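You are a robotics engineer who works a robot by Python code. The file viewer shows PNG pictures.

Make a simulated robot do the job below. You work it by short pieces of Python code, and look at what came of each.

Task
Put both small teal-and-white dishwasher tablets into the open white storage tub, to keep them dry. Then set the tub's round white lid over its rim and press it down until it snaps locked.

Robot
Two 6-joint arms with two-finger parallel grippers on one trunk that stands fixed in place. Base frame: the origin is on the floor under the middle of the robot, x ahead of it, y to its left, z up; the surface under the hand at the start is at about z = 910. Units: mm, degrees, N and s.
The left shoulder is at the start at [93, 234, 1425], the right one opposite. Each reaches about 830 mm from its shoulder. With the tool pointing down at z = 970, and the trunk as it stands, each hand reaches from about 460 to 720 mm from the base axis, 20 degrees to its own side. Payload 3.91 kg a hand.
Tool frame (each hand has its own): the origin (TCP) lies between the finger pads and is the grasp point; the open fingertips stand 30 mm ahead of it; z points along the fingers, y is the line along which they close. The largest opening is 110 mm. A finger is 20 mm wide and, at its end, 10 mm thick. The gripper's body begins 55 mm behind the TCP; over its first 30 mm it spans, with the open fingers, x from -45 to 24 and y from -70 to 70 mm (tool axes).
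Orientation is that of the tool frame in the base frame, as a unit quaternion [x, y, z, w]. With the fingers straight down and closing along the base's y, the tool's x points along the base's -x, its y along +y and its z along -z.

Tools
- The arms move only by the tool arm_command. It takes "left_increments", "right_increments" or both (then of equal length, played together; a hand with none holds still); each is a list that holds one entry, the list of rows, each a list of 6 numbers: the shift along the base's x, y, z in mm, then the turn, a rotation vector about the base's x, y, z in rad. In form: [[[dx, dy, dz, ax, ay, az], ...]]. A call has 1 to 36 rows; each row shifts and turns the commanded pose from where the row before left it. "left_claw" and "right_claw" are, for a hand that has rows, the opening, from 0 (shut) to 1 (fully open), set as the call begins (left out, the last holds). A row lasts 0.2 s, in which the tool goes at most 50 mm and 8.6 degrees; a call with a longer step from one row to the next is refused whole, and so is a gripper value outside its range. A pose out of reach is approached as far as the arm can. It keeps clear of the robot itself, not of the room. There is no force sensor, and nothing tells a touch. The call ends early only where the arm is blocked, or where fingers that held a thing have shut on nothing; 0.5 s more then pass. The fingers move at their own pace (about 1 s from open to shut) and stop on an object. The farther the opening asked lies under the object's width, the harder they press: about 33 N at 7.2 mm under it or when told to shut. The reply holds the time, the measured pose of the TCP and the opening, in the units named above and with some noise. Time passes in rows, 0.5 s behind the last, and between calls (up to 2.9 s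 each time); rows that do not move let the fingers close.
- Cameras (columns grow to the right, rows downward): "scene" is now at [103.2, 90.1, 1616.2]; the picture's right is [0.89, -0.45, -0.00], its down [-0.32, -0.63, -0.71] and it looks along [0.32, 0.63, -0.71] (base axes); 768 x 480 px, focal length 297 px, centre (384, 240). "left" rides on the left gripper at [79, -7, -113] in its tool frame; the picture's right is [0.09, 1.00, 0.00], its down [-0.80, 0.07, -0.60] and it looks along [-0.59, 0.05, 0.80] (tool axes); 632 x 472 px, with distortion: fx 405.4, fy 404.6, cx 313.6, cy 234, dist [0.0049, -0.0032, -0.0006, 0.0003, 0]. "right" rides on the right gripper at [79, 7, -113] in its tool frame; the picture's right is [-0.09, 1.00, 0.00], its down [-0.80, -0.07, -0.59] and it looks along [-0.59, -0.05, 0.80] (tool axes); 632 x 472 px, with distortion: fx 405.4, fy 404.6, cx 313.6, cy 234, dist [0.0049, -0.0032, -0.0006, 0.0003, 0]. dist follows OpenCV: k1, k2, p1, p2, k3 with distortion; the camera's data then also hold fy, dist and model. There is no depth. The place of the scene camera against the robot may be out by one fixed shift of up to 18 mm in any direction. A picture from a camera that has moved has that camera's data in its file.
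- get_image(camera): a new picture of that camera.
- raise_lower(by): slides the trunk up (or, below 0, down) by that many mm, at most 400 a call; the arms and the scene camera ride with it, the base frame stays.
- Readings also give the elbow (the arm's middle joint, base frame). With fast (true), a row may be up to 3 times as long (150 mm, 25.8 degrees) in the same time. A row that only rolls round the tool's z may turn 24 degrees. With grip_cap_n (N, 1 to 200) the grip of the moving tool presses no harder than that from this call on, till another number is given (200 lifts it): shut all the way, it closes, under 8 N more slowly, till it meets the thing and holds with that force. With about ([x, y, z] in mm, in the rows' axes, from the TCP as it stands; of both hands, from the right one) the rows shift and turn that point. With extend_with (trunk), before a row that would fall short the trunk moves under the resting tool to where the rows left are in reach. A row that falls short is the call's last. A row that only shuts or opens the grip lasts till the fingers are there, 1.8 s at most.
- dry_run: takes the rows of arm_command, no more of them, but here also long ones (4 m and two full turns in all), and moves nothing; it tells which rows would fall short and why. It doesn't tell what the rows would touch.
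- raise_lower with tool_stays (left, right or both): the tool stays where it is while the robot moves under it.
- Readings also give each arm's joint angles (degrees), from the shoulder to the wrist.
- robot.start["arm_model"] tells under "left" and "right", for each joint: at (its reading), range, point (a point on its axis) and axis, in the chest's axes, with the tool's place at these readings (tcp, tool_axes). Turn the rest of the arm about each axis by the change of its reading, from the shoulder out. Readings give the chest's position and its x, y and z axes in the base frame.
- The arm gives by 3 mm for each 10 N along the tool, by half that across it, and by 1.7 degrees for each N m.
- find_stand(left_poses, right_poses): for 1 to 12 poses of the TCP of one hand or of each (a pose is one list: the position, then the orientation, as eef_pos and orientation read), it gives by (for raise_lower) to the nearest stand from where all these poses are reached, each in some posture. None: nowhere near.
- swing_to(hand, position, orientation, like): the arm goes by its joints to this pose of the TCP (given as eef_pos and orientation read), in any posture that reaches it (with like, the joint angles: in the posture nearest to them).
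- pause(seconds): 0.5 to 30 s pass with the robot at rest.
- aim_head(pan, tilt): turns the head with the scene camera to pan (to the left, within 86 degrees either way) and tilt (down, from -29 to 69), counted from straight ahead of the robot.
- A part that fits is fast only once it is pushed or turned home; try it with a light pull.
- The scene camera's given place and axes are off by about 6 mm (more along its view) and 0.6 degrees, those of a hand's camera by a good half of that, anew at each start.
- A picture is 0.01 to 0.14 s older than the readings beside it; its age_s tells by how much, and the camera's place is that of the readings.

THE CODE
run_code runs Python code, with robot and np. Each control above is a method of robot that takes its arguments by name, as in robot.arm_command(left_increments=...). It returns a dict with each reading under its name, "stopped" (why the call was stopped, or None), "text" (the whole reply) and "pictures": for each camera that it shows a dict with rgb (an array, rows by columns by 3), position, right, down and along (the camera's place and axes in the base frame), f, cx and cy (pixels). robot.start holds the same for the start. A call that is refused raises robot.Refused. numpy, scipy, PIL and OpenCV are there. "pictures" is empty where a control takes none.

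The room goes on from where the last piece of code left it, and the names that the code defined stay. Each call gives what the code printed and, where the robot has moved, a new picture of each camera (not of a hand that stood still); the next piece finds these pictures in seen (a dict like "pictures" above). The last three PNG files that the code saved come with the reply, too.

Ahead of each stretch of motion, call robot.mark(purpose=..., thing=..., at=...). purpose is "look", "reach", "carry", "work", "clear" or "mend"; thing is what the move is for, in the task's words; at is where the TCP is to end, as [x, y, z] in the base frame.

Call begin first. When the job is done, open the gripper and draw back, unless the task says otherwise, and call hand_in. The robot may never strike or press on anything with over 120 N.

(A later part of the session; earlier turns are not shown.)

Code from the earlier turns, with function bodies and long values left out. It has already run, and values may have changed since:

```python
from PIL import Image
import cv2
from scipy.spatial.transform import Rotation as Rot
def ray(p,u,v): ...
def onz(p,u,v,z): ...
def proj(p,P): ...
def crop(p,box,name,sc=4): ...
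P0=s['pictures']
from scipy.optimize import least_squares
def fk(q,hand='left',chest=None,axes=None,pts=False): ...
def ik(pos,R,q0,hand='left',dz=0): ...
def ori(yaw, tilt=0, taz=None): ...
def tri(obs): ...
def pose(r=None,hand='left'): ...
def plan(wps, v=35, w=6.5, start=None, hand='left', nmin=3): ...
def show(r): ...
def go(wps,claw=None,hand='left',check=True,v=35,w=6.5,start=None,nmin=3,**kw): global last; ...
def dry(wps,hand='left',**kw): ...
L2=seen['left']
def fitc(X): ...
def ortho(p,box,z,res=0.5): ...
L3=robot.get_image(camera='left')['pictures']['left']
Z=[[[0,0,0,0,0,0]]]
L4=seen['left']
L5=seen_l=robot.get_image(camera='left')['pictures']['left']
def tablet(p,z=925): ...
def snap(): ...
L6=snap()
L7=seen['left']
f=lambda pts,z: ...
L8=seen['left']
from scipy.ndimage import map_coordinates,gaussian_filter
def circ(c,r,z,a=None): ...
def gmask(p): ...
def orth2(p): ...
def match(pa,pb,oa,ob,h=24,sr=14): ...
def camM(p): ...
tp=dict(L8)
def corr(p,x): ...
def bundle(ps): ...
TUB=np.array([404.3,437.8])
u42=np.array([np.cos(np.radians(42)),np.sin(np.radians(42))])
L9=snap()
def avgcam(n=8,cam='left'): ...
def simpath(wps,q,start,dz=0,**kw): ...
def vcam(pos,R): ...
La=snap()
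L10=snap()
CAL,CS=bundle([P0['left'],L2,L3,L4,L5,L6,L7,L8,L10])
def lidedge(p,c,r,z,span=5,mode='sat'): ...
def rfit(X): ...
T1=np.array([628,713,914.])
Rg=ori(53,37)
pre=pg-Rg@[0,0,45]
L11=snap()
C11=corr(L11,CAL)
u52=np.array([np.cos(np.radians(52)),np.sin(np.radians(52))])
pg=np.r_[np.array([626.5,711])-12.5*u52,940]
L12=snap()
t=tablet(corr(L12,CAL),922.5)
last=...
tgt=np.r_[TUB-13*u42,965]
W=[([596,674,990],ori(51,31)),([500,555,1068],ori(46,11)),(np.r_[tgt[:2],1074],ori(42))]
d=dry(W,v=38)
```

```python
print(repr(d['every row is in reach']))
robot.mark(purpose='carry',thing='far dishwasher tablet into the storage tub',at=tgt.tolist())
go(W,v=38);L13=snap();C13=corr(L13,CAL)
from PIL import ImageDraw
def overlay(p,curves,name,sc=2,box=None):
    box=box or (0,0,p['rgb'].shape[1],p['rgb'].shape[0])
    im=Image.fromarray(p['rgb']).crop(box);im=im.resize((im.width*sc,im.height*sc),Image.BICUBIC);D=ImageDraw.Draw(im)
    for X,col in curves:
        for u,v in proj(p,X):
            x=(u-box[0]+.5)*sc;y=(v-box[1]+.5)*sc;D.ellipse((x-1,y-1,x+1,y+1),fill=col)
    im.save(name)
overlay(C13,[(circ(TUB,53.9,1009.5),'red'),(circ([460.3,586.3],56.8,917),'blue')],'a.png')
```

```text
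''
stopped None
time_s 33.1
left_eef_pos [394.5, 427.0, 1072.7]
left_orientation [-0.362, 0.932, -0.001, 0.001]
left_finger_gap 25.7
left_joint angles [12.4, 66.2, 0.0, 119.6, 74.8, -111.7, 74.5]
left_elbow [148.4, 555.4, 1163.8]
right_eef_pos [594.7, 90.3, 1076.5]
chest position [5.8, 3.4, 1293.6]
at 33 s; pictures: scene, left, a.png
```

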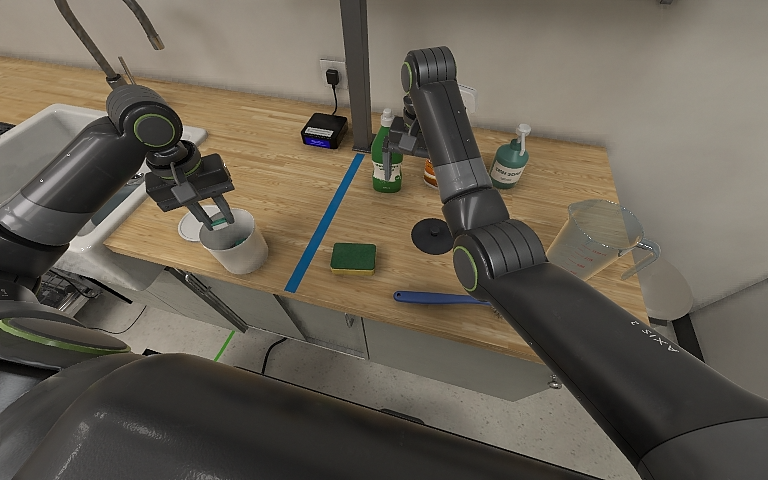

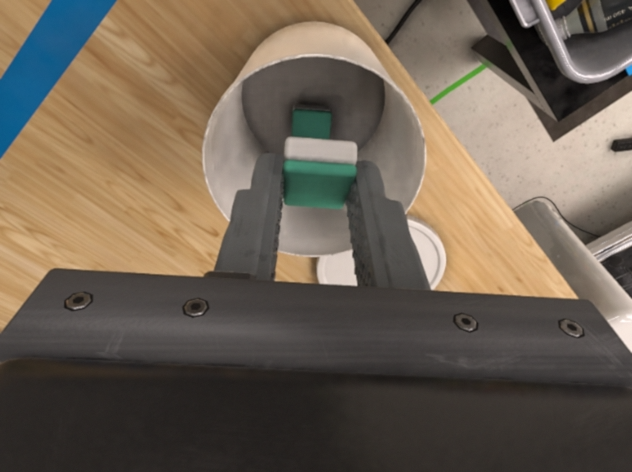

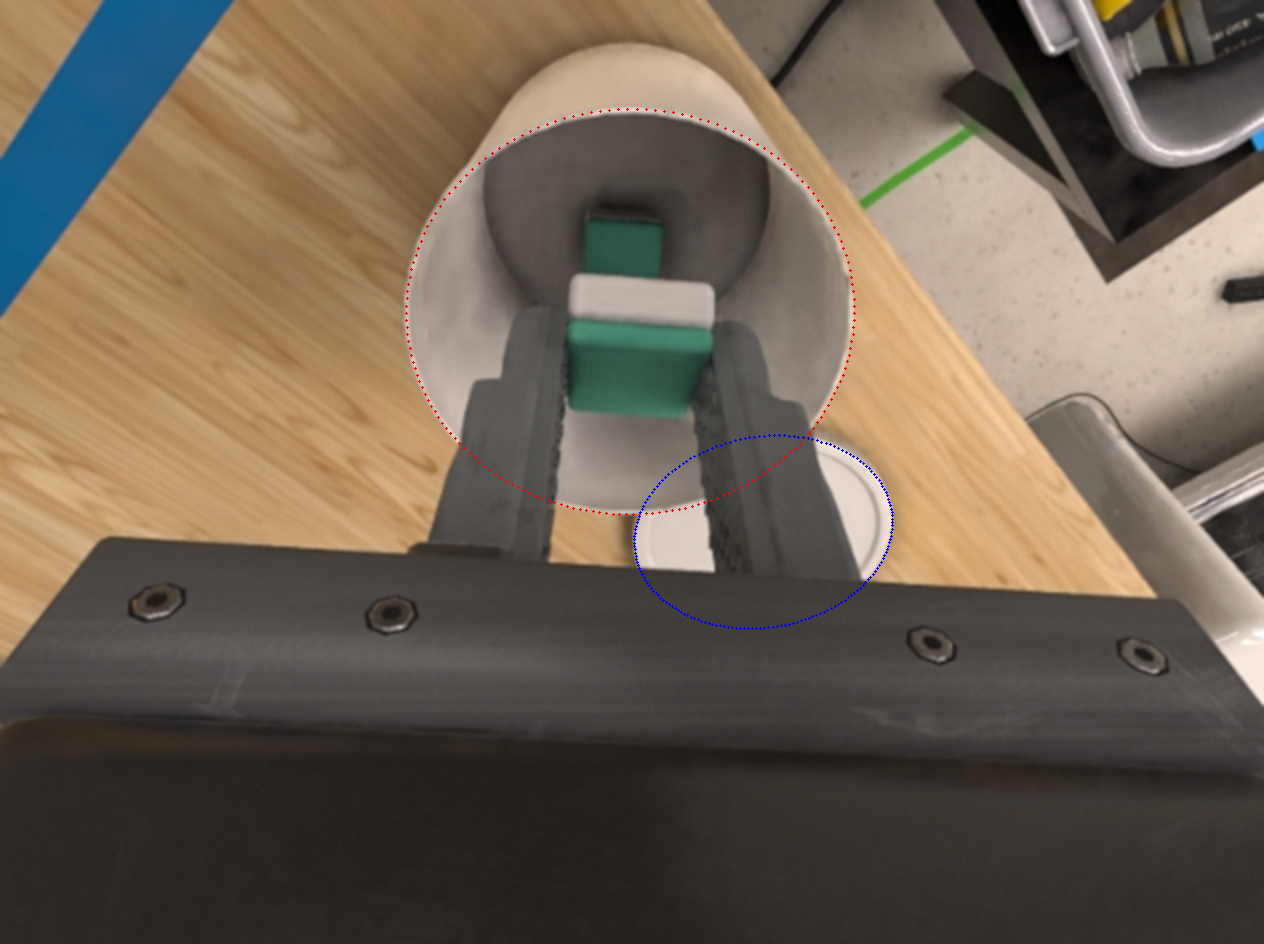

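```python
tgt=np.r_[TUB-11*u42,964]
robot.mark(purpose='carry',thing='far dishwasher tablet into the storage tub',at=tgt.tolist())
go([(tgt,ori(42))],v=24)
L14=snap()
if last['stopped'] is None and np.linalg.norm(pose()[0]-tgt)<5:
    robot.mark(purpose='clear',thing='far dishwasher tablet',at=tgt.tolist())
    last=robot.arm_command(left_increments=Z,left_claw=0.33);show(last)
L15=snap();C15=corr(L15,CAL)
overlay(C15,[(circ(TUB,53.9,1009.5),'red')],'a.png')
```

```text
stopped None
time_s 34.8
left_eef_pos [397.5, 431.1, 964.6]
left_orientation [-0.357, 0.934, -0.001, 0.0]
left_finger_gap 25.7
left_joint angles [4.8, 50.9, 0.0, 112.5, 54.5, -108.1, 61.2]
left_elbow [122.6, 506.1, 1076.5]
right_eef_pos [594.4, 90.3, 1076.6]
chest position [5.8, 4.1, 1294.8]
stopped None
time_s 35.8
left_eef_pos [397.3, 431.6, 964.8]
left_orientation [-0.357, 0.934, -0.001, 0.0]
left_finger_gap 36.4
left_joint angles [4.8, 51.1, 0.0, 112.5, 54.7, -108.1, 61.2]
left_elbow [123.1, 509.5, 1077.2]
right_eef_pos [594.5, 90.4, 1076.6]
chest position [5.8, 4.1, 1294.8]
at 36 s; pictures: scene, left, a.png
```

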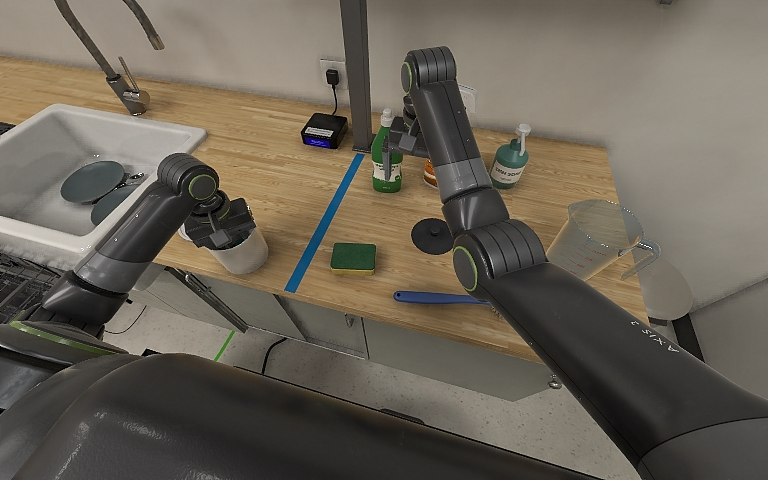

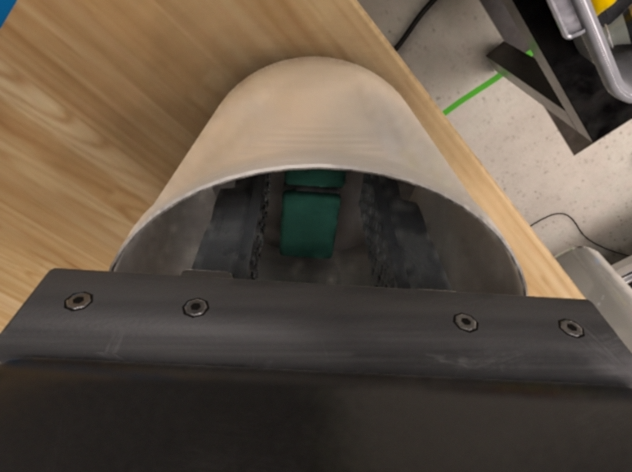

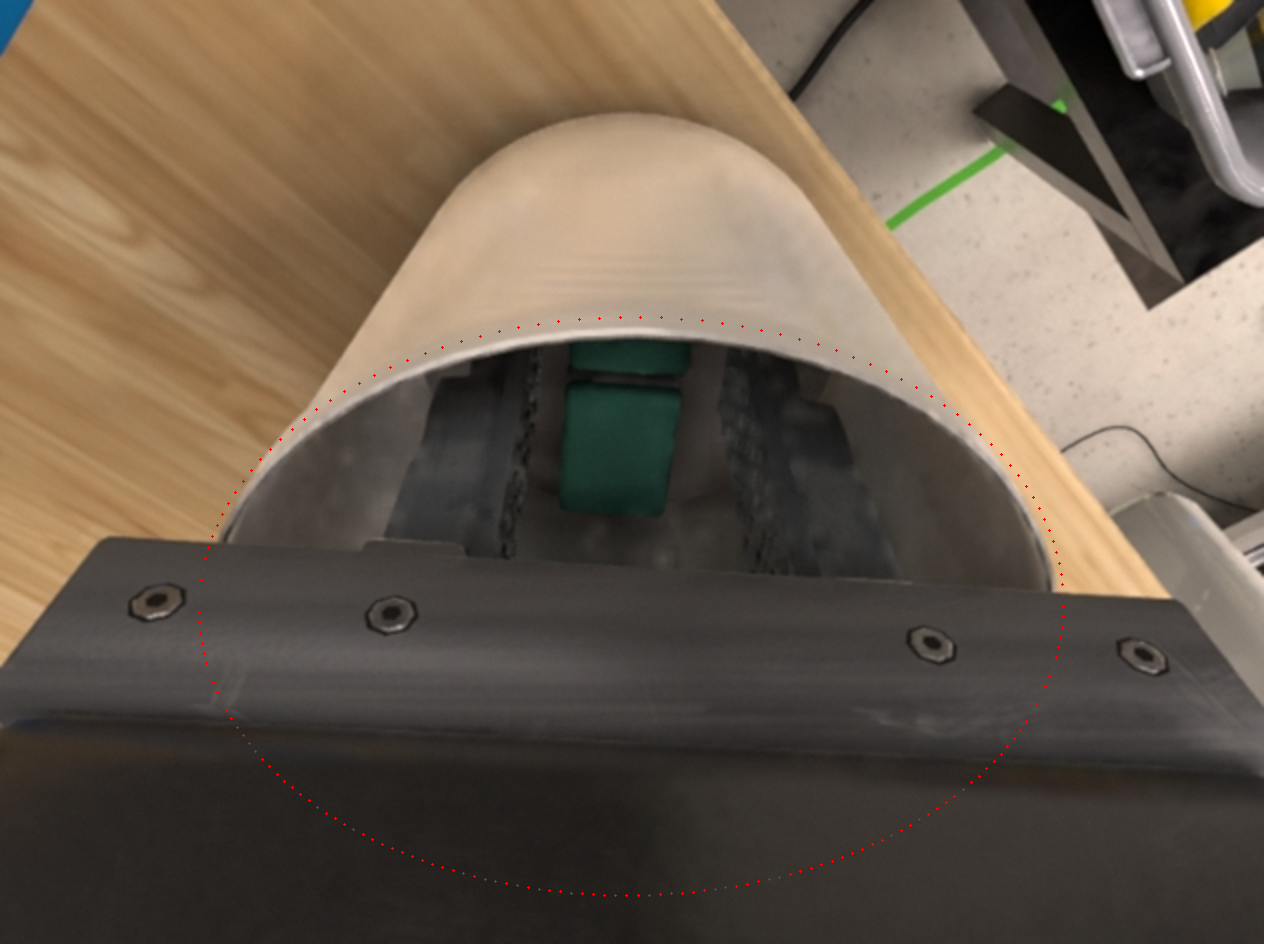

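```python
LID=np.array([460.3,586.3])
robot.mark(purpose='clear',thing='storage tub',at=[398,434,1052])
go([([398,434,1052],ori(42))],v=36)
L16=snap();Image.fromarray(L16['rgb']).save('a.png')
robot.mark(purpose='reach',thing='round white lid',at=np.r_[LID-24*u42,939].tolist())
go([([414,500,1054],ori(42)),(np.r_[LID-37*u42,1025],ori(42)),(np.r_[LID-35*u42,962],ori(42))],claw=1.0,v=32)
L17=snap();C17=corr(L17,CAL)
E=lidedge(C17,LID,56.8,917)
for z in (915,917,919): print(z,rfit(np.array([onz(C17,u,v,z) for u,v in E])))
```

```text
stopped None
time_s 37.2
left_eef_pos [399.3, 432.4, 1050.4]
left_orientation [-0.357, 0.934, -0.001, 0.0]
left_finger_gap 36.4
left_joint angles [10.8, 63.2, 0.0, 117.4, 70.6, -111.1, 70.7]
left_elbow [147.2, 543.6, 1142.8]
right_eef_pos [594.4, 90.3, 1076.6]
chest position [5.8, 4.2, 1294.8]
stopped None
time_s 39.3
left_eef_pos [434.3, 564.0, 963.7]
left_orientation [-0.359, 0.933, 0.001, 0.0]
left_finger_gap 110.0
left_joint angles [9.2, 60.8, 0.0, 86.5, 60.3, -97.1, 41.3]
left_elbow [141.5, 539.4, 1131.0]
right_eef_pos [594.6, 90.3, 1076.5]
chest position [5.6, 4.3, 1294.9]
915 (array([460.4, 587.2]), np.float64(57.38), np.float64(0.1), np.int64(52))
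917 (array([459.5, 586.2]), np.float64(56.67), np.float64(0.1), np.int64(52))
919 (array([458.5, 585.2]), np.float64(55.96), np.float64(0.1), np.int64(52))
at 39 s; pictures: scene, left, a.png
```

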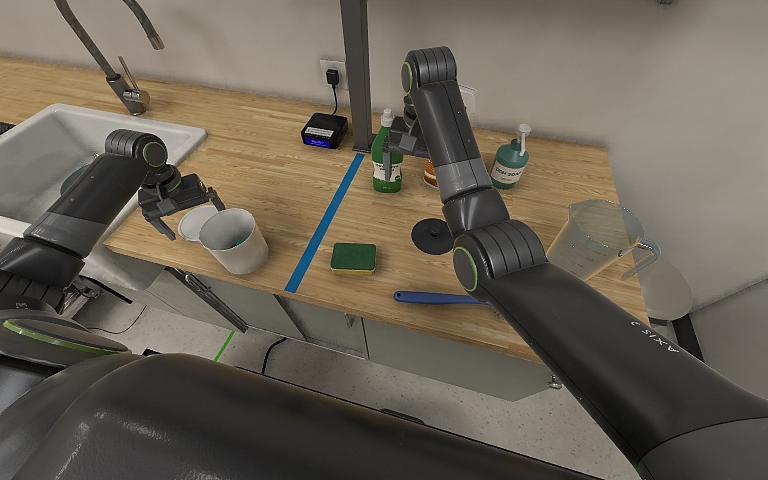

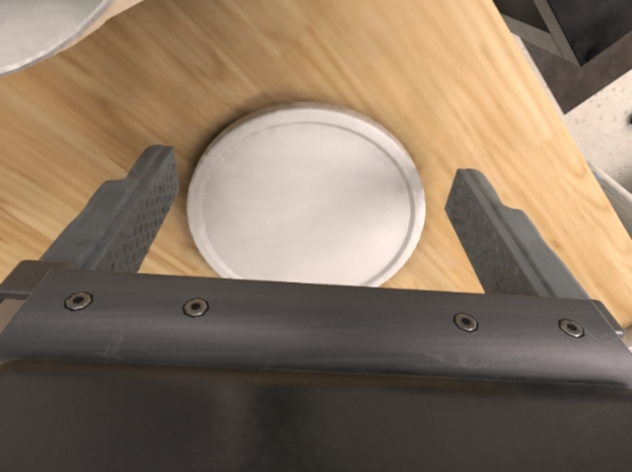

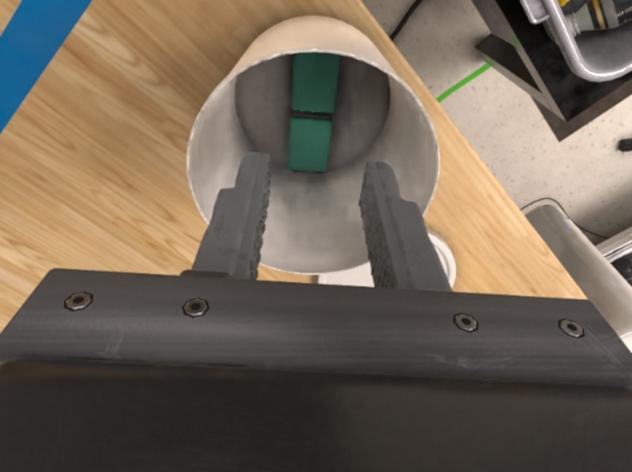

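```python
PS=[P0['left'],L2,L3,L4,L5,L6,L7,L8,L9,L10,L11,L12,L13,L15,L16,L17]
CAL,CS=bundle(PS)
C17=CS[-1];C16=CS[-2];C15=CS[-3];C13=CS[-4];C10=CS[9];C9=CS[8];C8=CS[7]
for nm,C in (('17',C17),('10',C10),('8',C8),('5',CS[4]),('2',CS[1])):
    E=lidedge(C,LID,56.8,917)
    for z in (916,918): print(nm,z,rfit(np.array([onz(C,u,v,z) for u,v in E])))
crop(L17,(175,90,435,290),'a.png',5)
def toolpose(C):
    t=corr(tp,CAL);R=camM(C)@camM(t).T;return C['position']-R@t['position'],R
p,R=toolpose(C17);print(p,np.degrees(Rot.from_matrix(R@ori(42).T).as_rotvec()))
```

```text
[(0, 1, 36), (0, 2, 7), (0, 3, 14), (0, 4, 9), (0, 5, 6), (0, 6, 13), (0, 7, 7), (0, 12, 5), (1, 2, 12), (1, 3, 19), (1, 7, 4), (1, 12, 3), (1, 14, 3), (2, 3, 12), (3, 7, 4), (3, 12, 4), (3, 14, 4), (4, 5, 9), (4, 6, 12), (4, 7, 5), (4, 12, 3), (5, 6, 10), (5, 7, 3), (5, 12, 3), (6, 7, 4), (6, 12, 4), (7, 12, 32), (7, 13, 5), (7, 14, 21), (10, 11, 26), (12, 13, 6), (12, 14, 22), (13, 14, 5)]
t [-1.8  0.3 -0. ] rot mrad [-2.1  4.3  6.4] z,w,tip [907.5   9.6  30. ] sd [0.2 0.5 0.6] [1.7 1.3 1.3] 0.8096646480071231 rms 0.4080897479040975
[array([-0. ,  0.5]), array([-0.1,  0.5]), array([ 0.4, -0.1]), array([0.1, 0.3]), array([0.4, 0.5]), array([ 0.8, -0.2]), array([-0.9, -0.5]), array([-0.9, -0.6])]
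17 916 (array([460. , 586.8]), np.float64(57.07), np.float64(0.11), np.int64(51))
17 918 (array([459. , 585.8]), np.float64(56.36), np.float64(0.11), np.int64(51))
10 916 (array([460. , 587.6]), np.float64(57.0), np.float64(0.13), np.int64(87))
10 918 (array([459.8, 586.9]), np.float64(56.57), np.float64(0.13), np.int64(87))
8 916 (array([460.7, 587. ]), np.float64(57.06), np.float64(0.27), np.int64(54))
8 918 (array([459.9, 585.5]), np.float64(56.63), np.float64(0.27), np.int64(54))
5 916 (array([461. , 586.6]), np.float64(56.51), np.float64(0.22), np.int64(29))
5 918 (array([462.1, 584. ]), np.float64(55.88), np.float64(0.21), np.int64(29))
2 916 (array([459.9, 587.3]), np.float64(56.79), np.float64(0.15), np.int64(23))
2 918 (array([460.7, 584.4]), np.float64(56.24), np.float64(0.15), np.int64(23))
[433.4 564.2 963.9] [0.1 0.2 0.2]
at 39 s; pictures: a.png
```

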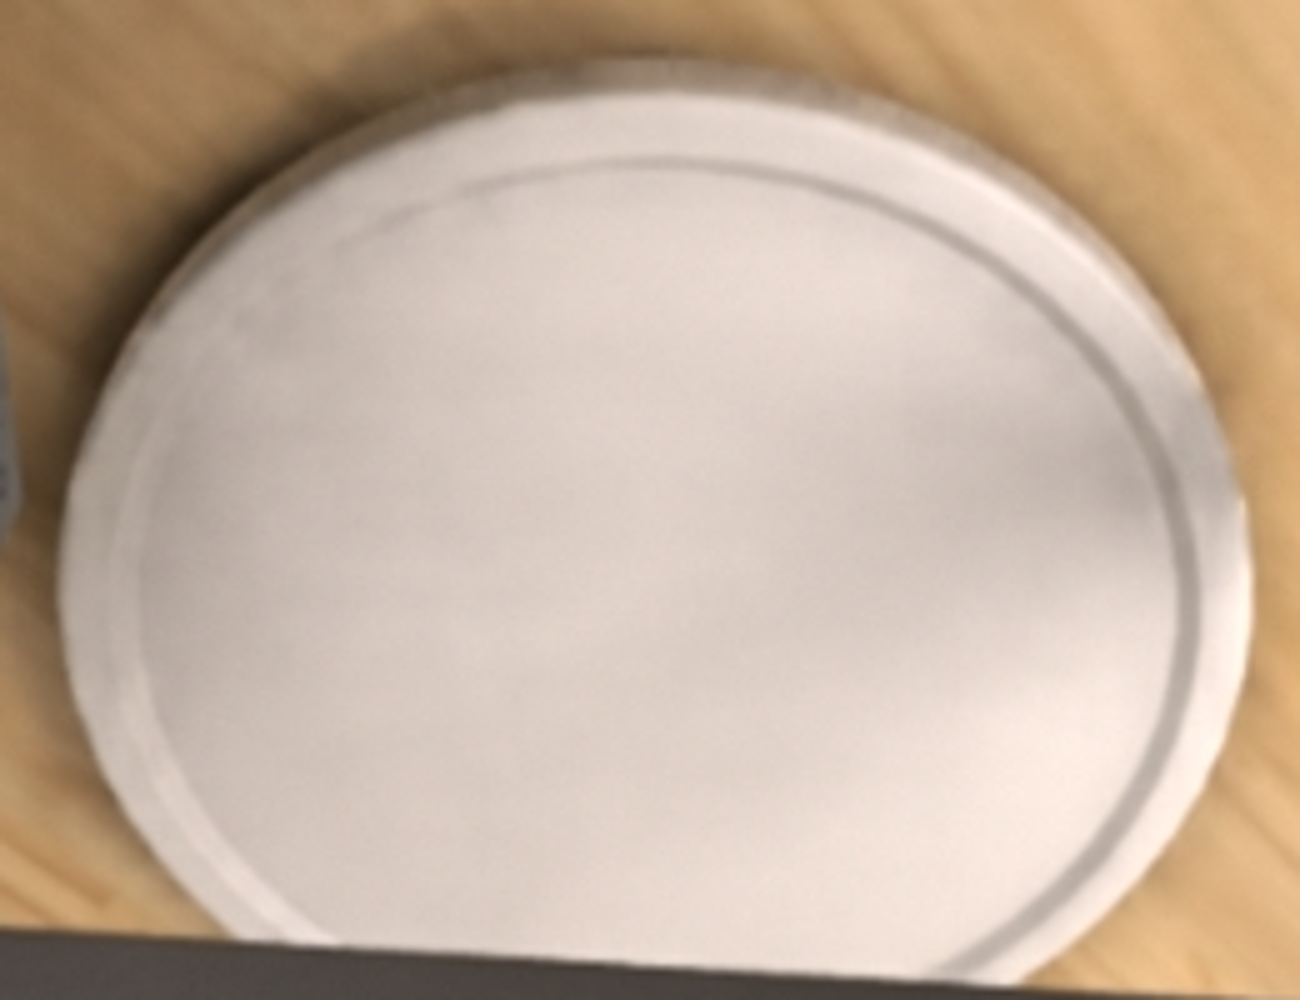

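```python
LID=np.array([460.0,586.8])
robot.mark(purpose='reach',thing='round white lid',at=np.r_[LID-24*u42,938.5].tolist())
go([(np.r_[LID-32*u42,939],ori(42))],v=12)
L18=snap();C18=corr(L18,CAL)
def lidrel(C,guess,z):
    E=lidedge(C,guess,57,z);c,r,sd,n=rfit(np.array([onz(C,u,v,z) for u,v in E]))
    k=57.0/r;X=C['position']+(np.r_[c,z]-C['position'])*k
    p,R=toolpose(C);print('lid',X,'r',r,sd,n,'in tool',R.T@(X-p),'tool',p,np.degrees(Rot.from_matrix(R@ori(42).T).as_rotvec()))
    return X,R.T@(X-p)
lidrel(C18,LID,916)
```

```text
stopped None
time_s 40.5
left_eef_pos [435.5, 566.2, 940.3]
left_orientation [-0.359, 0.933, 0.0, 0.0]
left_finger_gap 110.0
left_joint angles [9.1, 58.0, 0.0, 84.0, 57.3, -95.5, 39.2]
left_elbow [145.5, 530.3, 1115.7]
right_eef_pos [594.3, 90.3, 1076.8]
chest position [5.3, 4.0, 1295.0]
lid [461.2 586.2 915.4] r 56.77 0.2 29 in tool [-33.5  -1.1  24.5] tool [435.6 564.6 939.9] [0.1 0.  0. ]
at 41 s; pictures: scene, left
```

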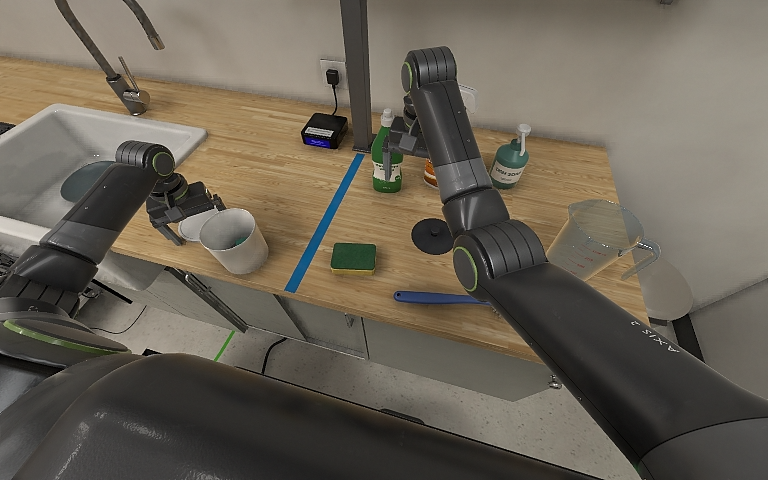

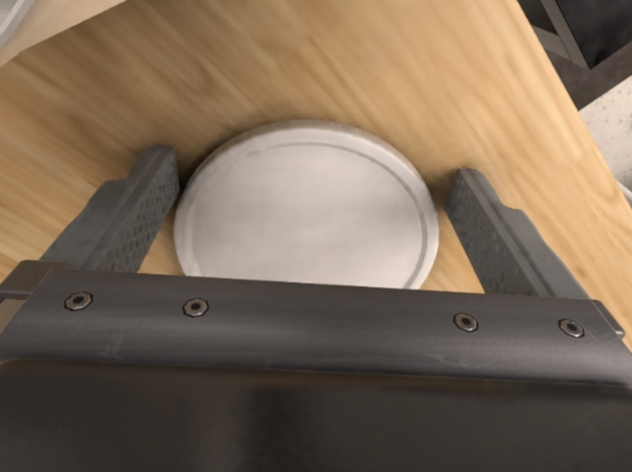

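```python
v42=np.array([-u42[1],u42[0]])
def rel(d,n=3,rot=(0,0,0),**kw):
    global last
    k=np.arange(n);wt=np.minimum(1,np.minimum(k+.8,n-k-.2)/2.5);wt/=wt.sum()
    rows=np.outer(wt,np.r_[d,rot])
    last=robot.arm_command(left_increments=[rows.tolist()],**kw);show(last);return last
rel(np.r_[11*u42-1.1*v42,-2.0])
L19=snap();X,Xt=lidrel(corr(L19,CAL),LID,916)
Image.fromarray(L19['rgb']).save('a.png')
if Xt[0]>-28 and abs(Xt[1])<2.5:
    last=robot.arm_command(left_increments=Z,left_claw=0.9,grip_cap_n=14);show(last)
    L20=snap();X,Xt=lidrel(corr(L20,CAL),X[:2],916)
```

```text
stopped None
time_s 41.4
left_eef_pos [443.0, 572.3, 939.9]
left_orientation [-0.358, 0.934, 0.0, 0.001]
left_finger_gap 109.9
left_joint angles [11.2, 57.3, 0.0, 80.7, 56.4, -95.6, 36.9]
left_elbow [157.1, 527.9, 1115.9]
right_eef_pos [594.0, 89.7, 1076.8]
chest position [3.1, 2.5, 1294.3]
lid [462.4 589.8 916.3] r 57.13 0.34 23 in tool [-26.7   0.4  23.9] tool [442.8 571.7 940.2] [-0.   0.1 -0.1]
stopped None
time_s 42.3
left_eef_pos [443.8, 571.4, 939.7]
left_orientation [-0.358, 0.934, -0.001, 0.001]
left_finger_gap 109.3
left_joint angles [11.3, 57.3, 0.0, 80.6, 56.4, -95.6, 36.8]
left_elbow [157.1, 527.9, 1115.9]
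right_eef_pos [594.0, 90.0, 1076.9]
chest position [3.3, 2.9, 1294.3]
lid [464.9 590.8 915.2] r 56.68 0.22 37 in tool [-28.1   0.8  24.7] tool [444.5 571.5 940. ] [-0.1 -0.1 -0.1]
at 42 s; pictures: scene, left, a.png
```

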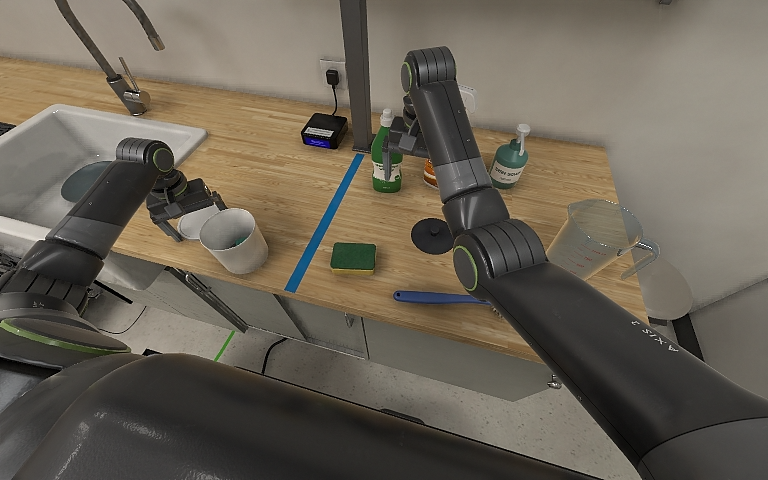

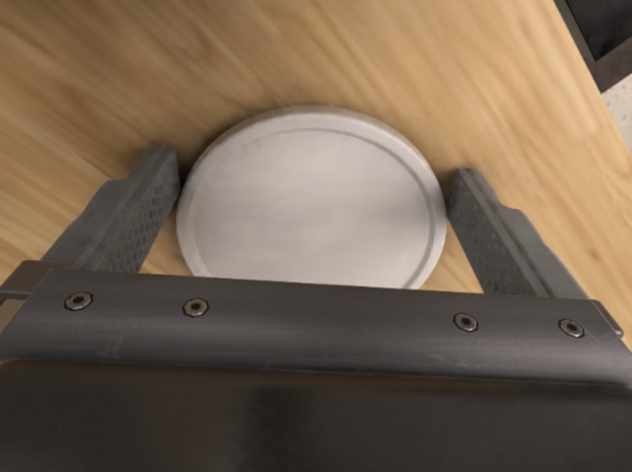

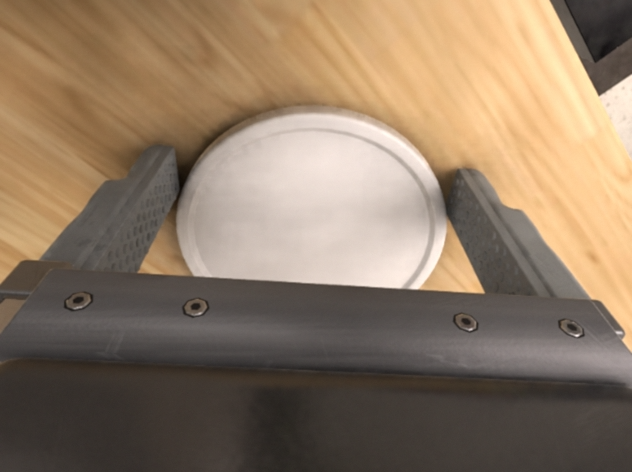

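```python
robot.mark(purpose='carry',thing='round white lid onto the tub',at=np.r_[TUB-27.5*u42,1038].tolist())
rel([0,0,22],n=4)
L21=snap();X,Xt=lidrel(corr(L21,CAL),X[:2],938)
box=(160,90,470,295)
Image.fromarray(np.vstack([np.array(Image.fromarray(p['rgb']).crop(box).resize((930,615),Image.BICUBIC)) for p in (L20,L21)])).save('a.png')
```

```text
stopped None
time_s 43.4
left_eef_pos [444.4, 572.3, 958.7]
left_orientation [-0.358, 0.934, 0.0, 0.0]
left_finger_gap 109.3
left_joint angles [11.5, 59.5, 0.0, 82.6, 58.6, -97.2, 38.4]
left_elbow [152.9, 533.5, 1125.7]
right_eef_pos [594.5, 90.6, 1076.5]
chest position [6.8, 3.7, 1293.8]
lid [462.  587.6 938.4] r 57.19 0.19 22 in tool [-24.3  -0.8  21.2] tool [443.4 572.  959.7] [-0.1  0.1 -0.1]
at 43 s; pictures: scene, left, a.png
```

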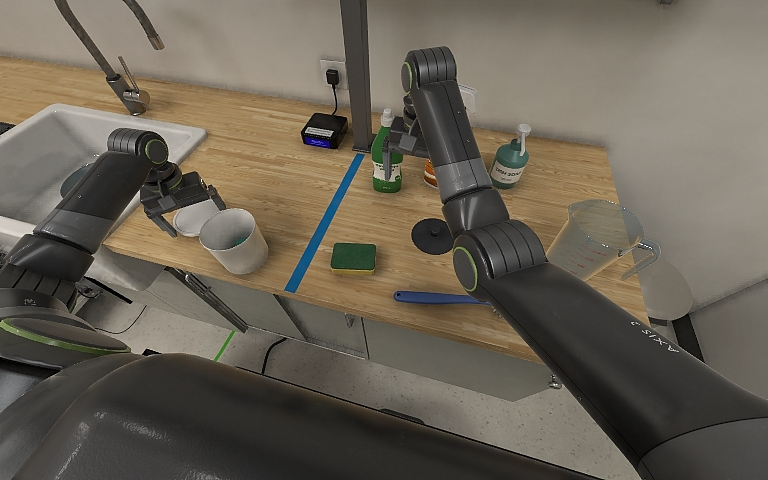

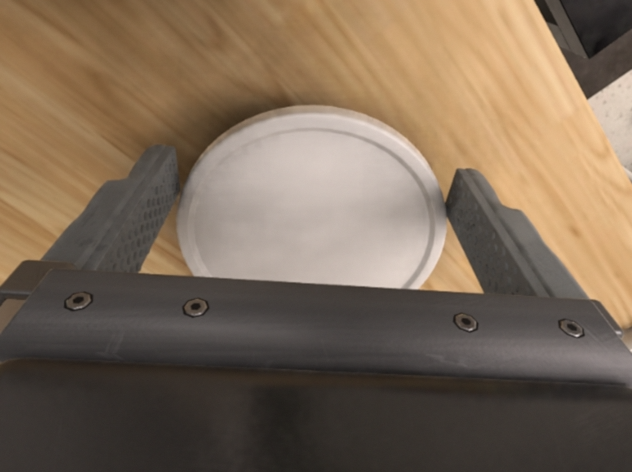

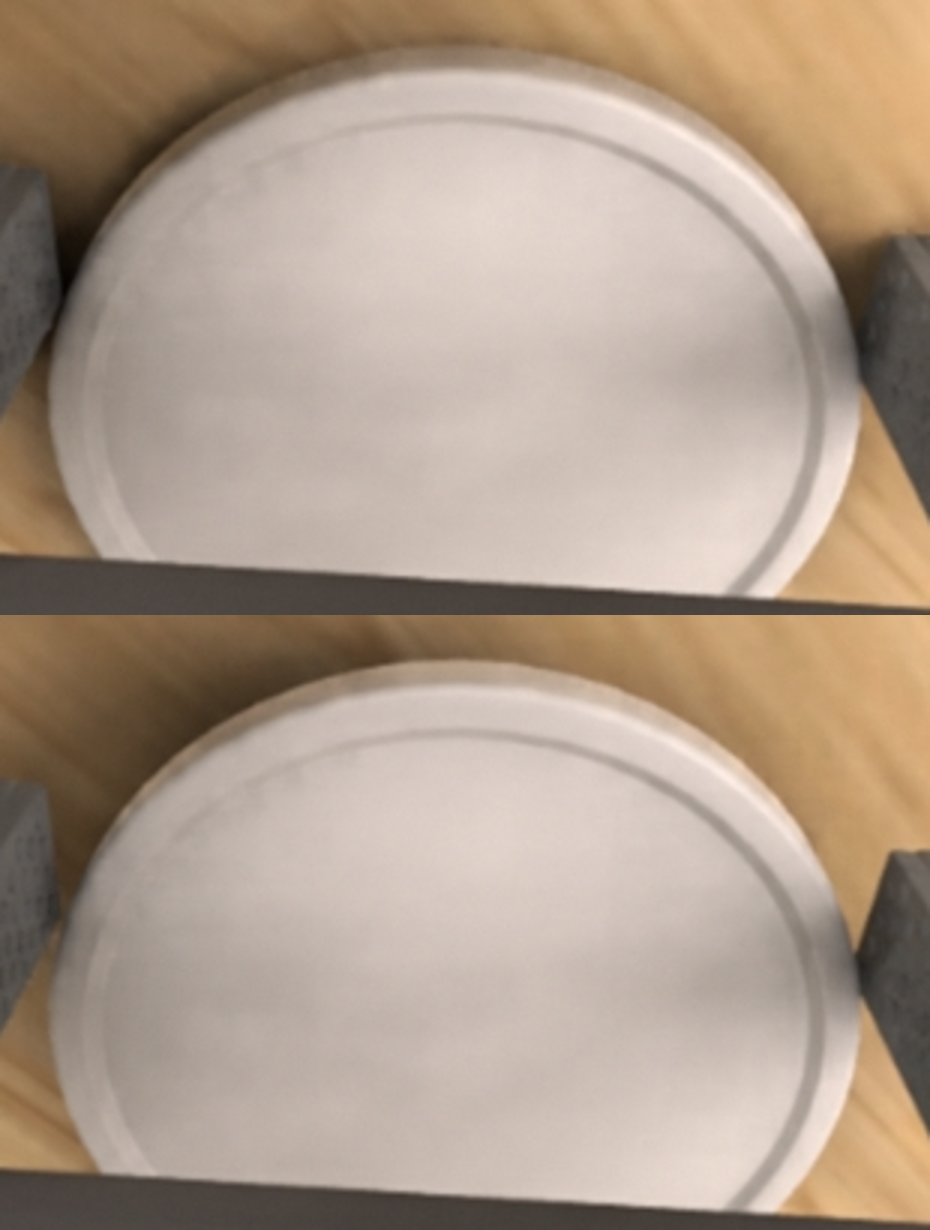

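```python
hov=np.r_[TUB-27*u42,1064]
W=[([442,566,1030],ori(42)),([424,522,1066],ori(42)),(hov,ori(42))]
d=dry(W,v=28)
if 'every row is in reach' in d:
    go(W,v=28);L22=snap();C22=corr(L22,CAL)
    p,R=toolpose(C22);lc=p+R@[-27.3,0.3,24.3]
    overlay(C22,[(circ(TUB,53.9,1009),'red'),(circ(lc,57,lc[2]),'blue')],'a.png',4,(160,10,470,295))
```

```text
11 every row is in reach
stopped None
time_s 46.0
left_eef_pos [382.1, 418.5, 1065.3]
left_orientation [-0.358, 0.934, 0.0, 0.0]
left_finger_gap 109.3
left_joint angles [10.5, 65.7, 0.0, 122.2, 74.6, -111.2, 76.1]
left_elbow [143.2, 549.2, 1155.8]
right_eef_pos [594.4, 90.4, 1076.7]
chest position [6.4, 3.2, 1293.8]
at 46 s; pictures: scene, left, a.png
```

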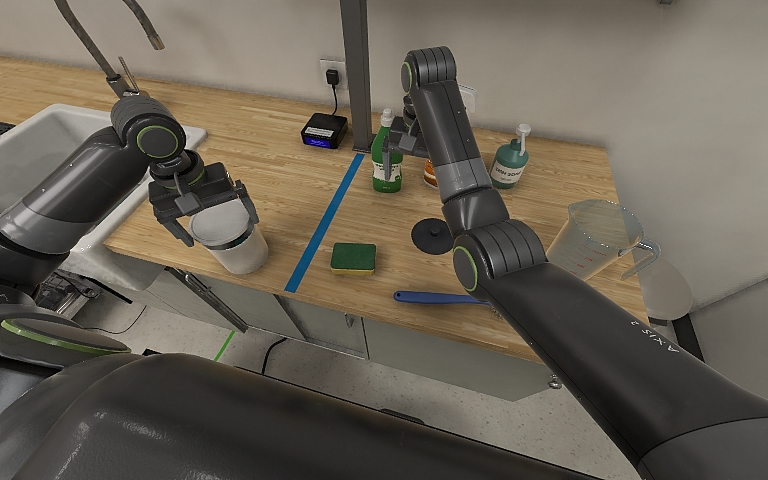

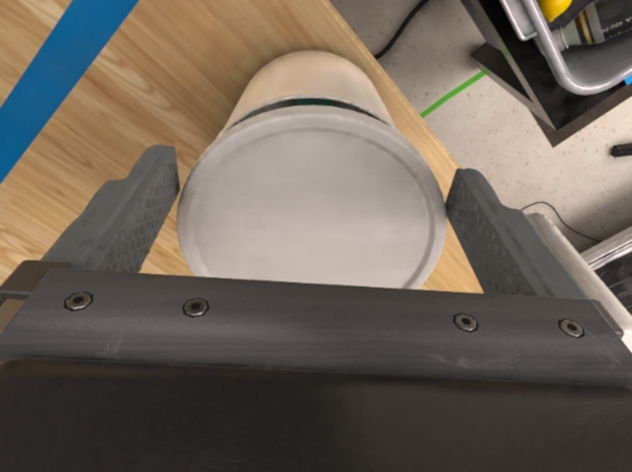

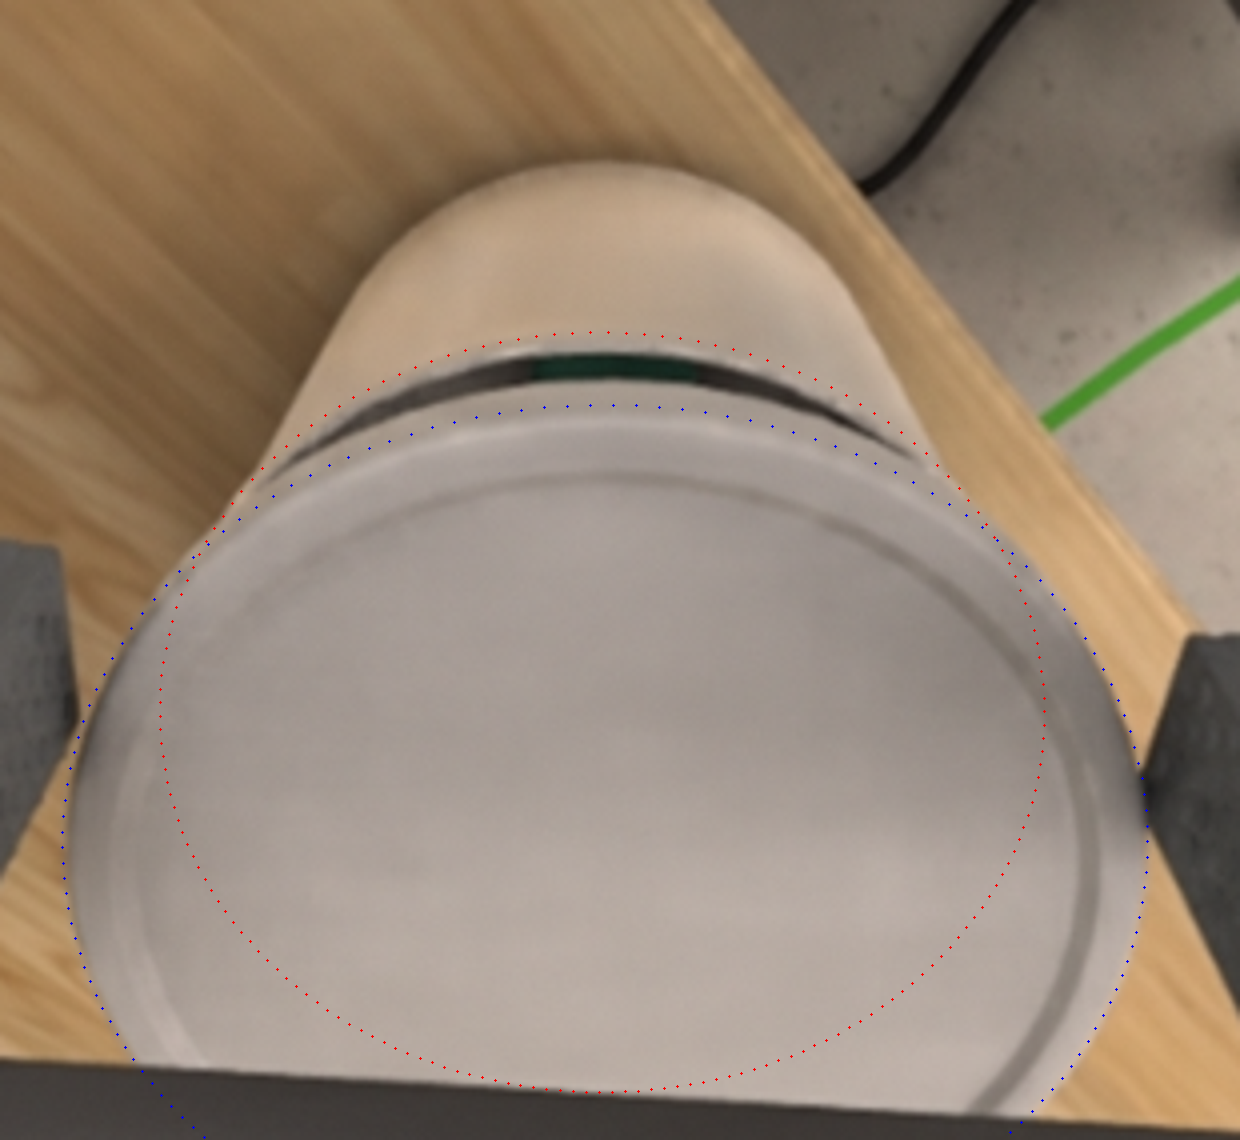

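```python
def radial(p,c,r,z,span,kind,angs,ch=None,thr=0):
    img=p['rgb'].astype(np.float32);g=cv2.GaussianBlur(img.mean(-1) if ch is None else ch(img),(0,0),.7);out=[]
    for a in np.radians(angs):
        rr=np.arange(r-span,r+span,.05);U=proj(p,np.c_[c[0]+rr*np.cos(a),c[1]+rr*np.sin(a),np.full(len(rr),z)])
        if U.min()<1 or U[:,0].max()>630 or (U[:,1]>264+U[:,0]*.053).any(): continue
        v=gaussian_filter(map_coordinates(g,[U[:,1],U[:,0]],order=3),3)
        if kind=='dark': sc_=gaussian_filter(v,30)-v
        elif kind=='up': sc_=np.gradient(v)*20
        else: sc_=-np.gradient(v)*20
        k=sc_.argmax()
        if 3<k<len(rr)-4 and sc_[k]>thr: out.append(U[k])
    return np.array(out)
A=np.arange(0,360,3)
chroma=lambda im:(im[...,0]-im[...,2])/(im[...,0]+10)*255
for nm,C,g,z in (('17',C17,LID,916),('10',C10,LID,916),('18',corr(L18,CAL),LID,916)):
    E=radial(C,g,51,z-1,3.5,'dark',A,thr=2);E2=radial(C,g,57,z,3,'up',np.r_[-60:145:3],ch=chroma,thr=20)
    print(nm,'groove',rfit(np.array([onz(C,u,v,z-1) for u,v in E])),'outer',rfit(np.array([onz(C,u,v,z) for u,v in E2])))
for nm,Lx in (('19',L19),('20',L20),('21',L21),('22',L22)):
    C=vcam([0,0,0],ori(0));C['rgb']=Lx['rgb']
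    for z in (-23,-24,-25):
        E=radial(C,[27,0],51,z-1,3.5,'dark',A,thr=2);E2=radial(C,[27,0],57,z,3,'up',np.r_[-102:103:2],ch=chroma,thr=20)
        print(nm,z,'groove',rfit(np.array([onz(C,u,v,z-1) for u,v in E])),'outer',rfit(np.array([onz(C,u,v,z) for u,v in E2])))
CAL2,CS2=bundle(PS+[L22]);C22=CS2[-1]
for nm,i in (('8',7),('9',8),('13',12),('15',13),('16',14),('22',16)):
    C=CS2[i]
    E=radial(C,TUB,52,1009,3.5,'up',np.r_[190:256:2],thr=15)
    X=np.array([onz(C,u,v,1009) for u,v in E]);dd=X[:,:2]-TUB;an=np.arctan2(dd@v42,-dd@u42)
    print(nm,'near inner',np.polyfit(an,np.linalg.norm(dd,axis=1),1).round(2),len(E),toolpose(C)[0])
    if nm in('8','13','16','9'):
        E2=radial(C,TUB,53.7,1009,2.5,'up',A,ch=chroma,thr=25)
        for z in (1008,1010): print('   outer',z,rfit(np.array([onz(C,u,v,z) for u,v in E2])))
```

```text
17 groove (array([459.3, 587.4]), np.float64(50.61), np.float64(0.33), np.int64(63)) outer (array([460.1, 586.7]), np.float64(57.23), np.float64(0.06), np.int64(34))
10 groove (array([459.5, 588.5]), np.float64(50.55), np.float64(0.2), np.int64(54)) outer (array([460. , 587.4]), np.float64(57.41), np.float64(0.08), np.int64(64))
18 groove (array([460.4, 586.6]), np.float64(50.39), np.float64(0.34), np.int64(46)) outer (array([460.9, 585.8]), np.float64(56.9), np.float64(0.07), np.int64(20))
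19 -23 groove (array([26.9,  1.5]), np.float64(49.97), np.float64(0.33), np.int64(49)) outer (array([27. ,  0.4]), np.float64(56.53), np.float64(0.05), np.int64(34))
19 -24 groove (array([27.6,  1.5]), np.float64(50.27), np.float64(0.27), np.int64(50)) outer (array([27.7,  0.5]), np.float64(56.95), np.float64(0.05), np.int64(35))
19 -25 groove (array([28.3,  1.4]), np.float64(50.58), np.float64(0.23), np.int64(50)) outer (array([28.5,  0.5]), np.float64(57.36), np.float64(0.05), np.int64(36))
20 -23 groove (array([26.9,  1.5]), np.float64(49.95), np.float64(0.34), np.int64(48)) outer (array([27. ,  0.5]), np.float64(56.55), np.float64(0.05), np.int64(34))
20 -24 groove (array([27.6,  1.5]), np.float64(50.25), np.float64(0.27), np.int64(50)) outer (array([27.7,  0.5]), np.float64(56.97), np.float64(0.05), np.int64(35))
20 -25 groove (array([28.2,  1.5]), np.float64(50.57), np.float64(0.23), np.int64(50)) outer (array([28.5,  0.6]), np.float64(57.38), np.float64(0.05), np.int64(36))
21 -23 groove (array([26.7,  1.4]), np.float64(50.01), np.float64(0.37), np.int64(55)) outer (array([27.2,  0.5]), np.float64(56.48), np.float64(0.05), np.int64(34))
21 -24 groove (array([27.5,  1.4]), np.float64(50.28), np.float64(0.31), np.int64(53)) outer (array([28. ,  0.6]), np.float64(56.89), np.float64(0.05), np.int64(35))
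21 -25 groove (array([28.2,  1.4]), np.float64(50.56), np.float64(0.25), np.int64(52)) outer (array([28.7,  0.6]), np.float64(57.3), np.float64(0.05), np.int64(36))
22 -23 groove (array([26.7,  1.1]), np.float64(50.01), np.float64(0.42), np.int64(49)) outer (array([27.4,  0.6]), np.float64(56.3), np.float64(0.06), np.int64(34))
22 -24 groove (array([27.8,  0.9]), np.float64(50.68), np.float64(0.35), np.int64(54)) outer (array([28.2,  0.6]), np.float64(56.71), np.float64(0.07), np.int64(35))
22 -25 groove (array([28.5,  0.9]), np.float64(51.0), np.float64(0.3), np.int64(54)) outer (array([29. ,  0.7]), np.float64(57.13), np.float64(0.06), np.int64(36))
[(0, 1, 36), (0, 2, 7), (0, 3, 14), (0, 4, 9), (0, 5, 6), (0, 6, 13), (0, 7, 7), (0, 12, 5), (1, 2, 12), (1, 3, 19), (1, 7, 4), (1, 12, 3), (1, 14, 3), (2, 3, 12), (3, 7, 4), (3, 12, 4), (3, 14, 4), (4, 5, 9), (4, 6, 12), (4, 7, 5), (4, 12, 3), (5, 6, 10), (5, 7, 3), (5, 12, 3), (6, 7, 4), (6, 12, 4), (7, 12, 32), (7, 13, 5), (7, 14, 21), (7, 16, 6), (10, 11, 26), (12, 13, 6), (12, 14, 22), (12, 16, 13), (13, 14, 5), (14, 16, 5)]
t [-1.8  0.3 -0. ] rot mrad [-1.9  4.2  6.5] z,w,tip [907.5   9.6  30. ] sd [0.2 0.5 0.6] [1.7 1.3 1.3] 0.8059696670871114 rms 0.41181099429871315
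[array([-0. ,  0.5]), array([-0.1,  0.5]), array([ 0.4, -0.1]), array([0.1, 0.3]), array([0.4, 0.5]), array([ 0.8, -0.1]), array([-0.9, -0.5]), array([-0.9, -0.6])]
8 near inner [-0.  52.4] 33 [ 404.   434.9 1071.7]
   outer 1008 (array([405.2, 438.5]), np.float64(54.61), np.float64(0.14), np.int64(73))
   outer 1010 (array([404.5, 437.8]), np.float64(54.0), np.float64(0.14), np.int64(73))
9 near inner [ 0.3 52.8] 27 [417.3 447.  963.7]
   outer 1008 (array([405.7, 437.7]), np.float64(55.16), np.float64(0.14), np.int64(50))
   outer 1010 (array([404.6, 436.2]), np.float64(53.57), np.float64(0.14), np.int64(50))
13 near inner [-0.3 52.5] 33 [ 394.2  427.3 1073.4]
   outer 1008 (array([405.2, 438.4]), np.float64(54.66), np.float64(0.19), np.int64(66))
   outer 1010 (array([404.5, 437.6]), np.float64(54.05), np.float64(0.18), np.int64(66))
15 near inner [-0.3 52.4] 33 [397.9 431.9 963.9]
16 near inner [-0.1 52.3] 33 [ 398.5  433.2 1051.4]
   outer 1008 (array([405.4, 438.7]), np.float64(54.79), np.float64(0.16), np.int64(71))
   outer 1010 (array([404.6, 437.9]), np.float64(54.09), np.float64(0.16), np.int64(71))
22 near inner [ 0.2 52.3] 33 [ 383.2  419.  1065.8]
at 46 s; pictures: none, as the robot has not moved
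```

```python
TUB=np.array([404.9,437.8])
goal=TUB-28.3*u42-0.55*v42
robot.mark(purpose='carry',thing='round white lid onto the tub',at=np.r_[goal,1038].tolist())
rel([0.3,-0.5,-20],n=5)
L23=snap()
_,CS3=bundle(PS+[L22,L23]);C23=CS3[-1];p,R=toolpose(C23)
print(p,goal,np.degrees(Rot.from_matrix(R@ori(42).T).as_rotvec()),'lid centre',p+R@[-28.3,.55,33])
def basefit(C):
    E=radial(C,TUB,50.5,908,4,'up',np.r_[160:286:2],ch=chroma,thr=4)
    X=np.array([onz(C,u,v,908) for u,v in E])[:,:2]
    o=least_squares(lambda c:np.linalg.norm(X-c,axis=1)-50.5,TUB,loss='soft_l1',f_scale=.3);return o.x,len(E),np.median(abs(o.fun)).round(2)
for i in (12,13,14,16,17): print(i,basefit(CS3[i]))
crop(L23,(160,10,470,295),'a.png',4)
```

```text
stopped None
time_s 47.3
left_eef_pos [384.4, 418.0, 1043.8]
left_orientation [-0.358, 0.934, -0.001, -0.002]
left_finger_gap 109.3
left_joint angles [8.9, 62.1, 0.0, 121.3, 70.1, -111.5, 73.8]
left_elbow [137.8, 542.4, 1133.4]
right_eef_pos [594.5, 90.3, 1076.5]
chest position [6.6, 3.2, 1293.8]
[(0, 1, 36), (0, 2, 7), (0, 3, 14), (0, 4, 9), (0, 5, 6), (0, 6, 13), (0, 7, 7), (0, 12, 5), (1, 2, 12), (1, 3, 19), (1, 7, 4), (1, 12, 3), (1, 14, 3), (2, 3, 12), (3, 7, 4), (3, 12, 4), (3, 14, 4), (4, 5, 9), (4, 6, 12), (4, 7, 5), (4, 12, 3), (5, 6, 10), (5, 7, 3), (5, 12, 3), (6, 7, 4), (6, 12, 4), (7, 12, 32), (7, 13, 5), (7, 14, 21), (7, 16, 6), (7, 17, 3), (10, 11, 26), (12, 13, 6), (12, 14, 22), (12, 16, 13), (12, 17, 8), (13, 14, 5), (14, 16, 5), (14, 17, 5), (16, 17, 13)]
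t [-1.8  0.3 -0. ] rot mrad [-2.   4.4  6.4] z,w,tip [907.6   9.6  30. ] sd [0.2 0.5 0.6] [1.6 1.3 1.2] 0.8030948609180855 rms 0.4046118939034982
[array([-0. ,  0.5]), array([-0.1,  0.5]), array([ 0.4, -0.1]), array([0.1, 0.3]), array([0.4, 0.5]), array([ 0.8, -0.2]), array([-0.9, -0.5]), array([-0.9, -0.6])]
[ 384.5  418.3 1044.2] [384.2 418.5] [-0.2  0.1 -0.1] lid centre [ 405.2  437.5 1011.1]
12 (array([405. , 438.4]), 63, np.float64(0.07))
13 (array([405.6, 438.5]), 63, np.float64(0.06))
14 (array([404.9, 438.6]), 63, np.float64(0.09))
16 (array([405.2, 438.8]), 63, np.float64(0.04))
17 (array([405.3, 438.8]), 63, np.float64(0.04))
at 47 s; pictures: scene, left, a.png
```

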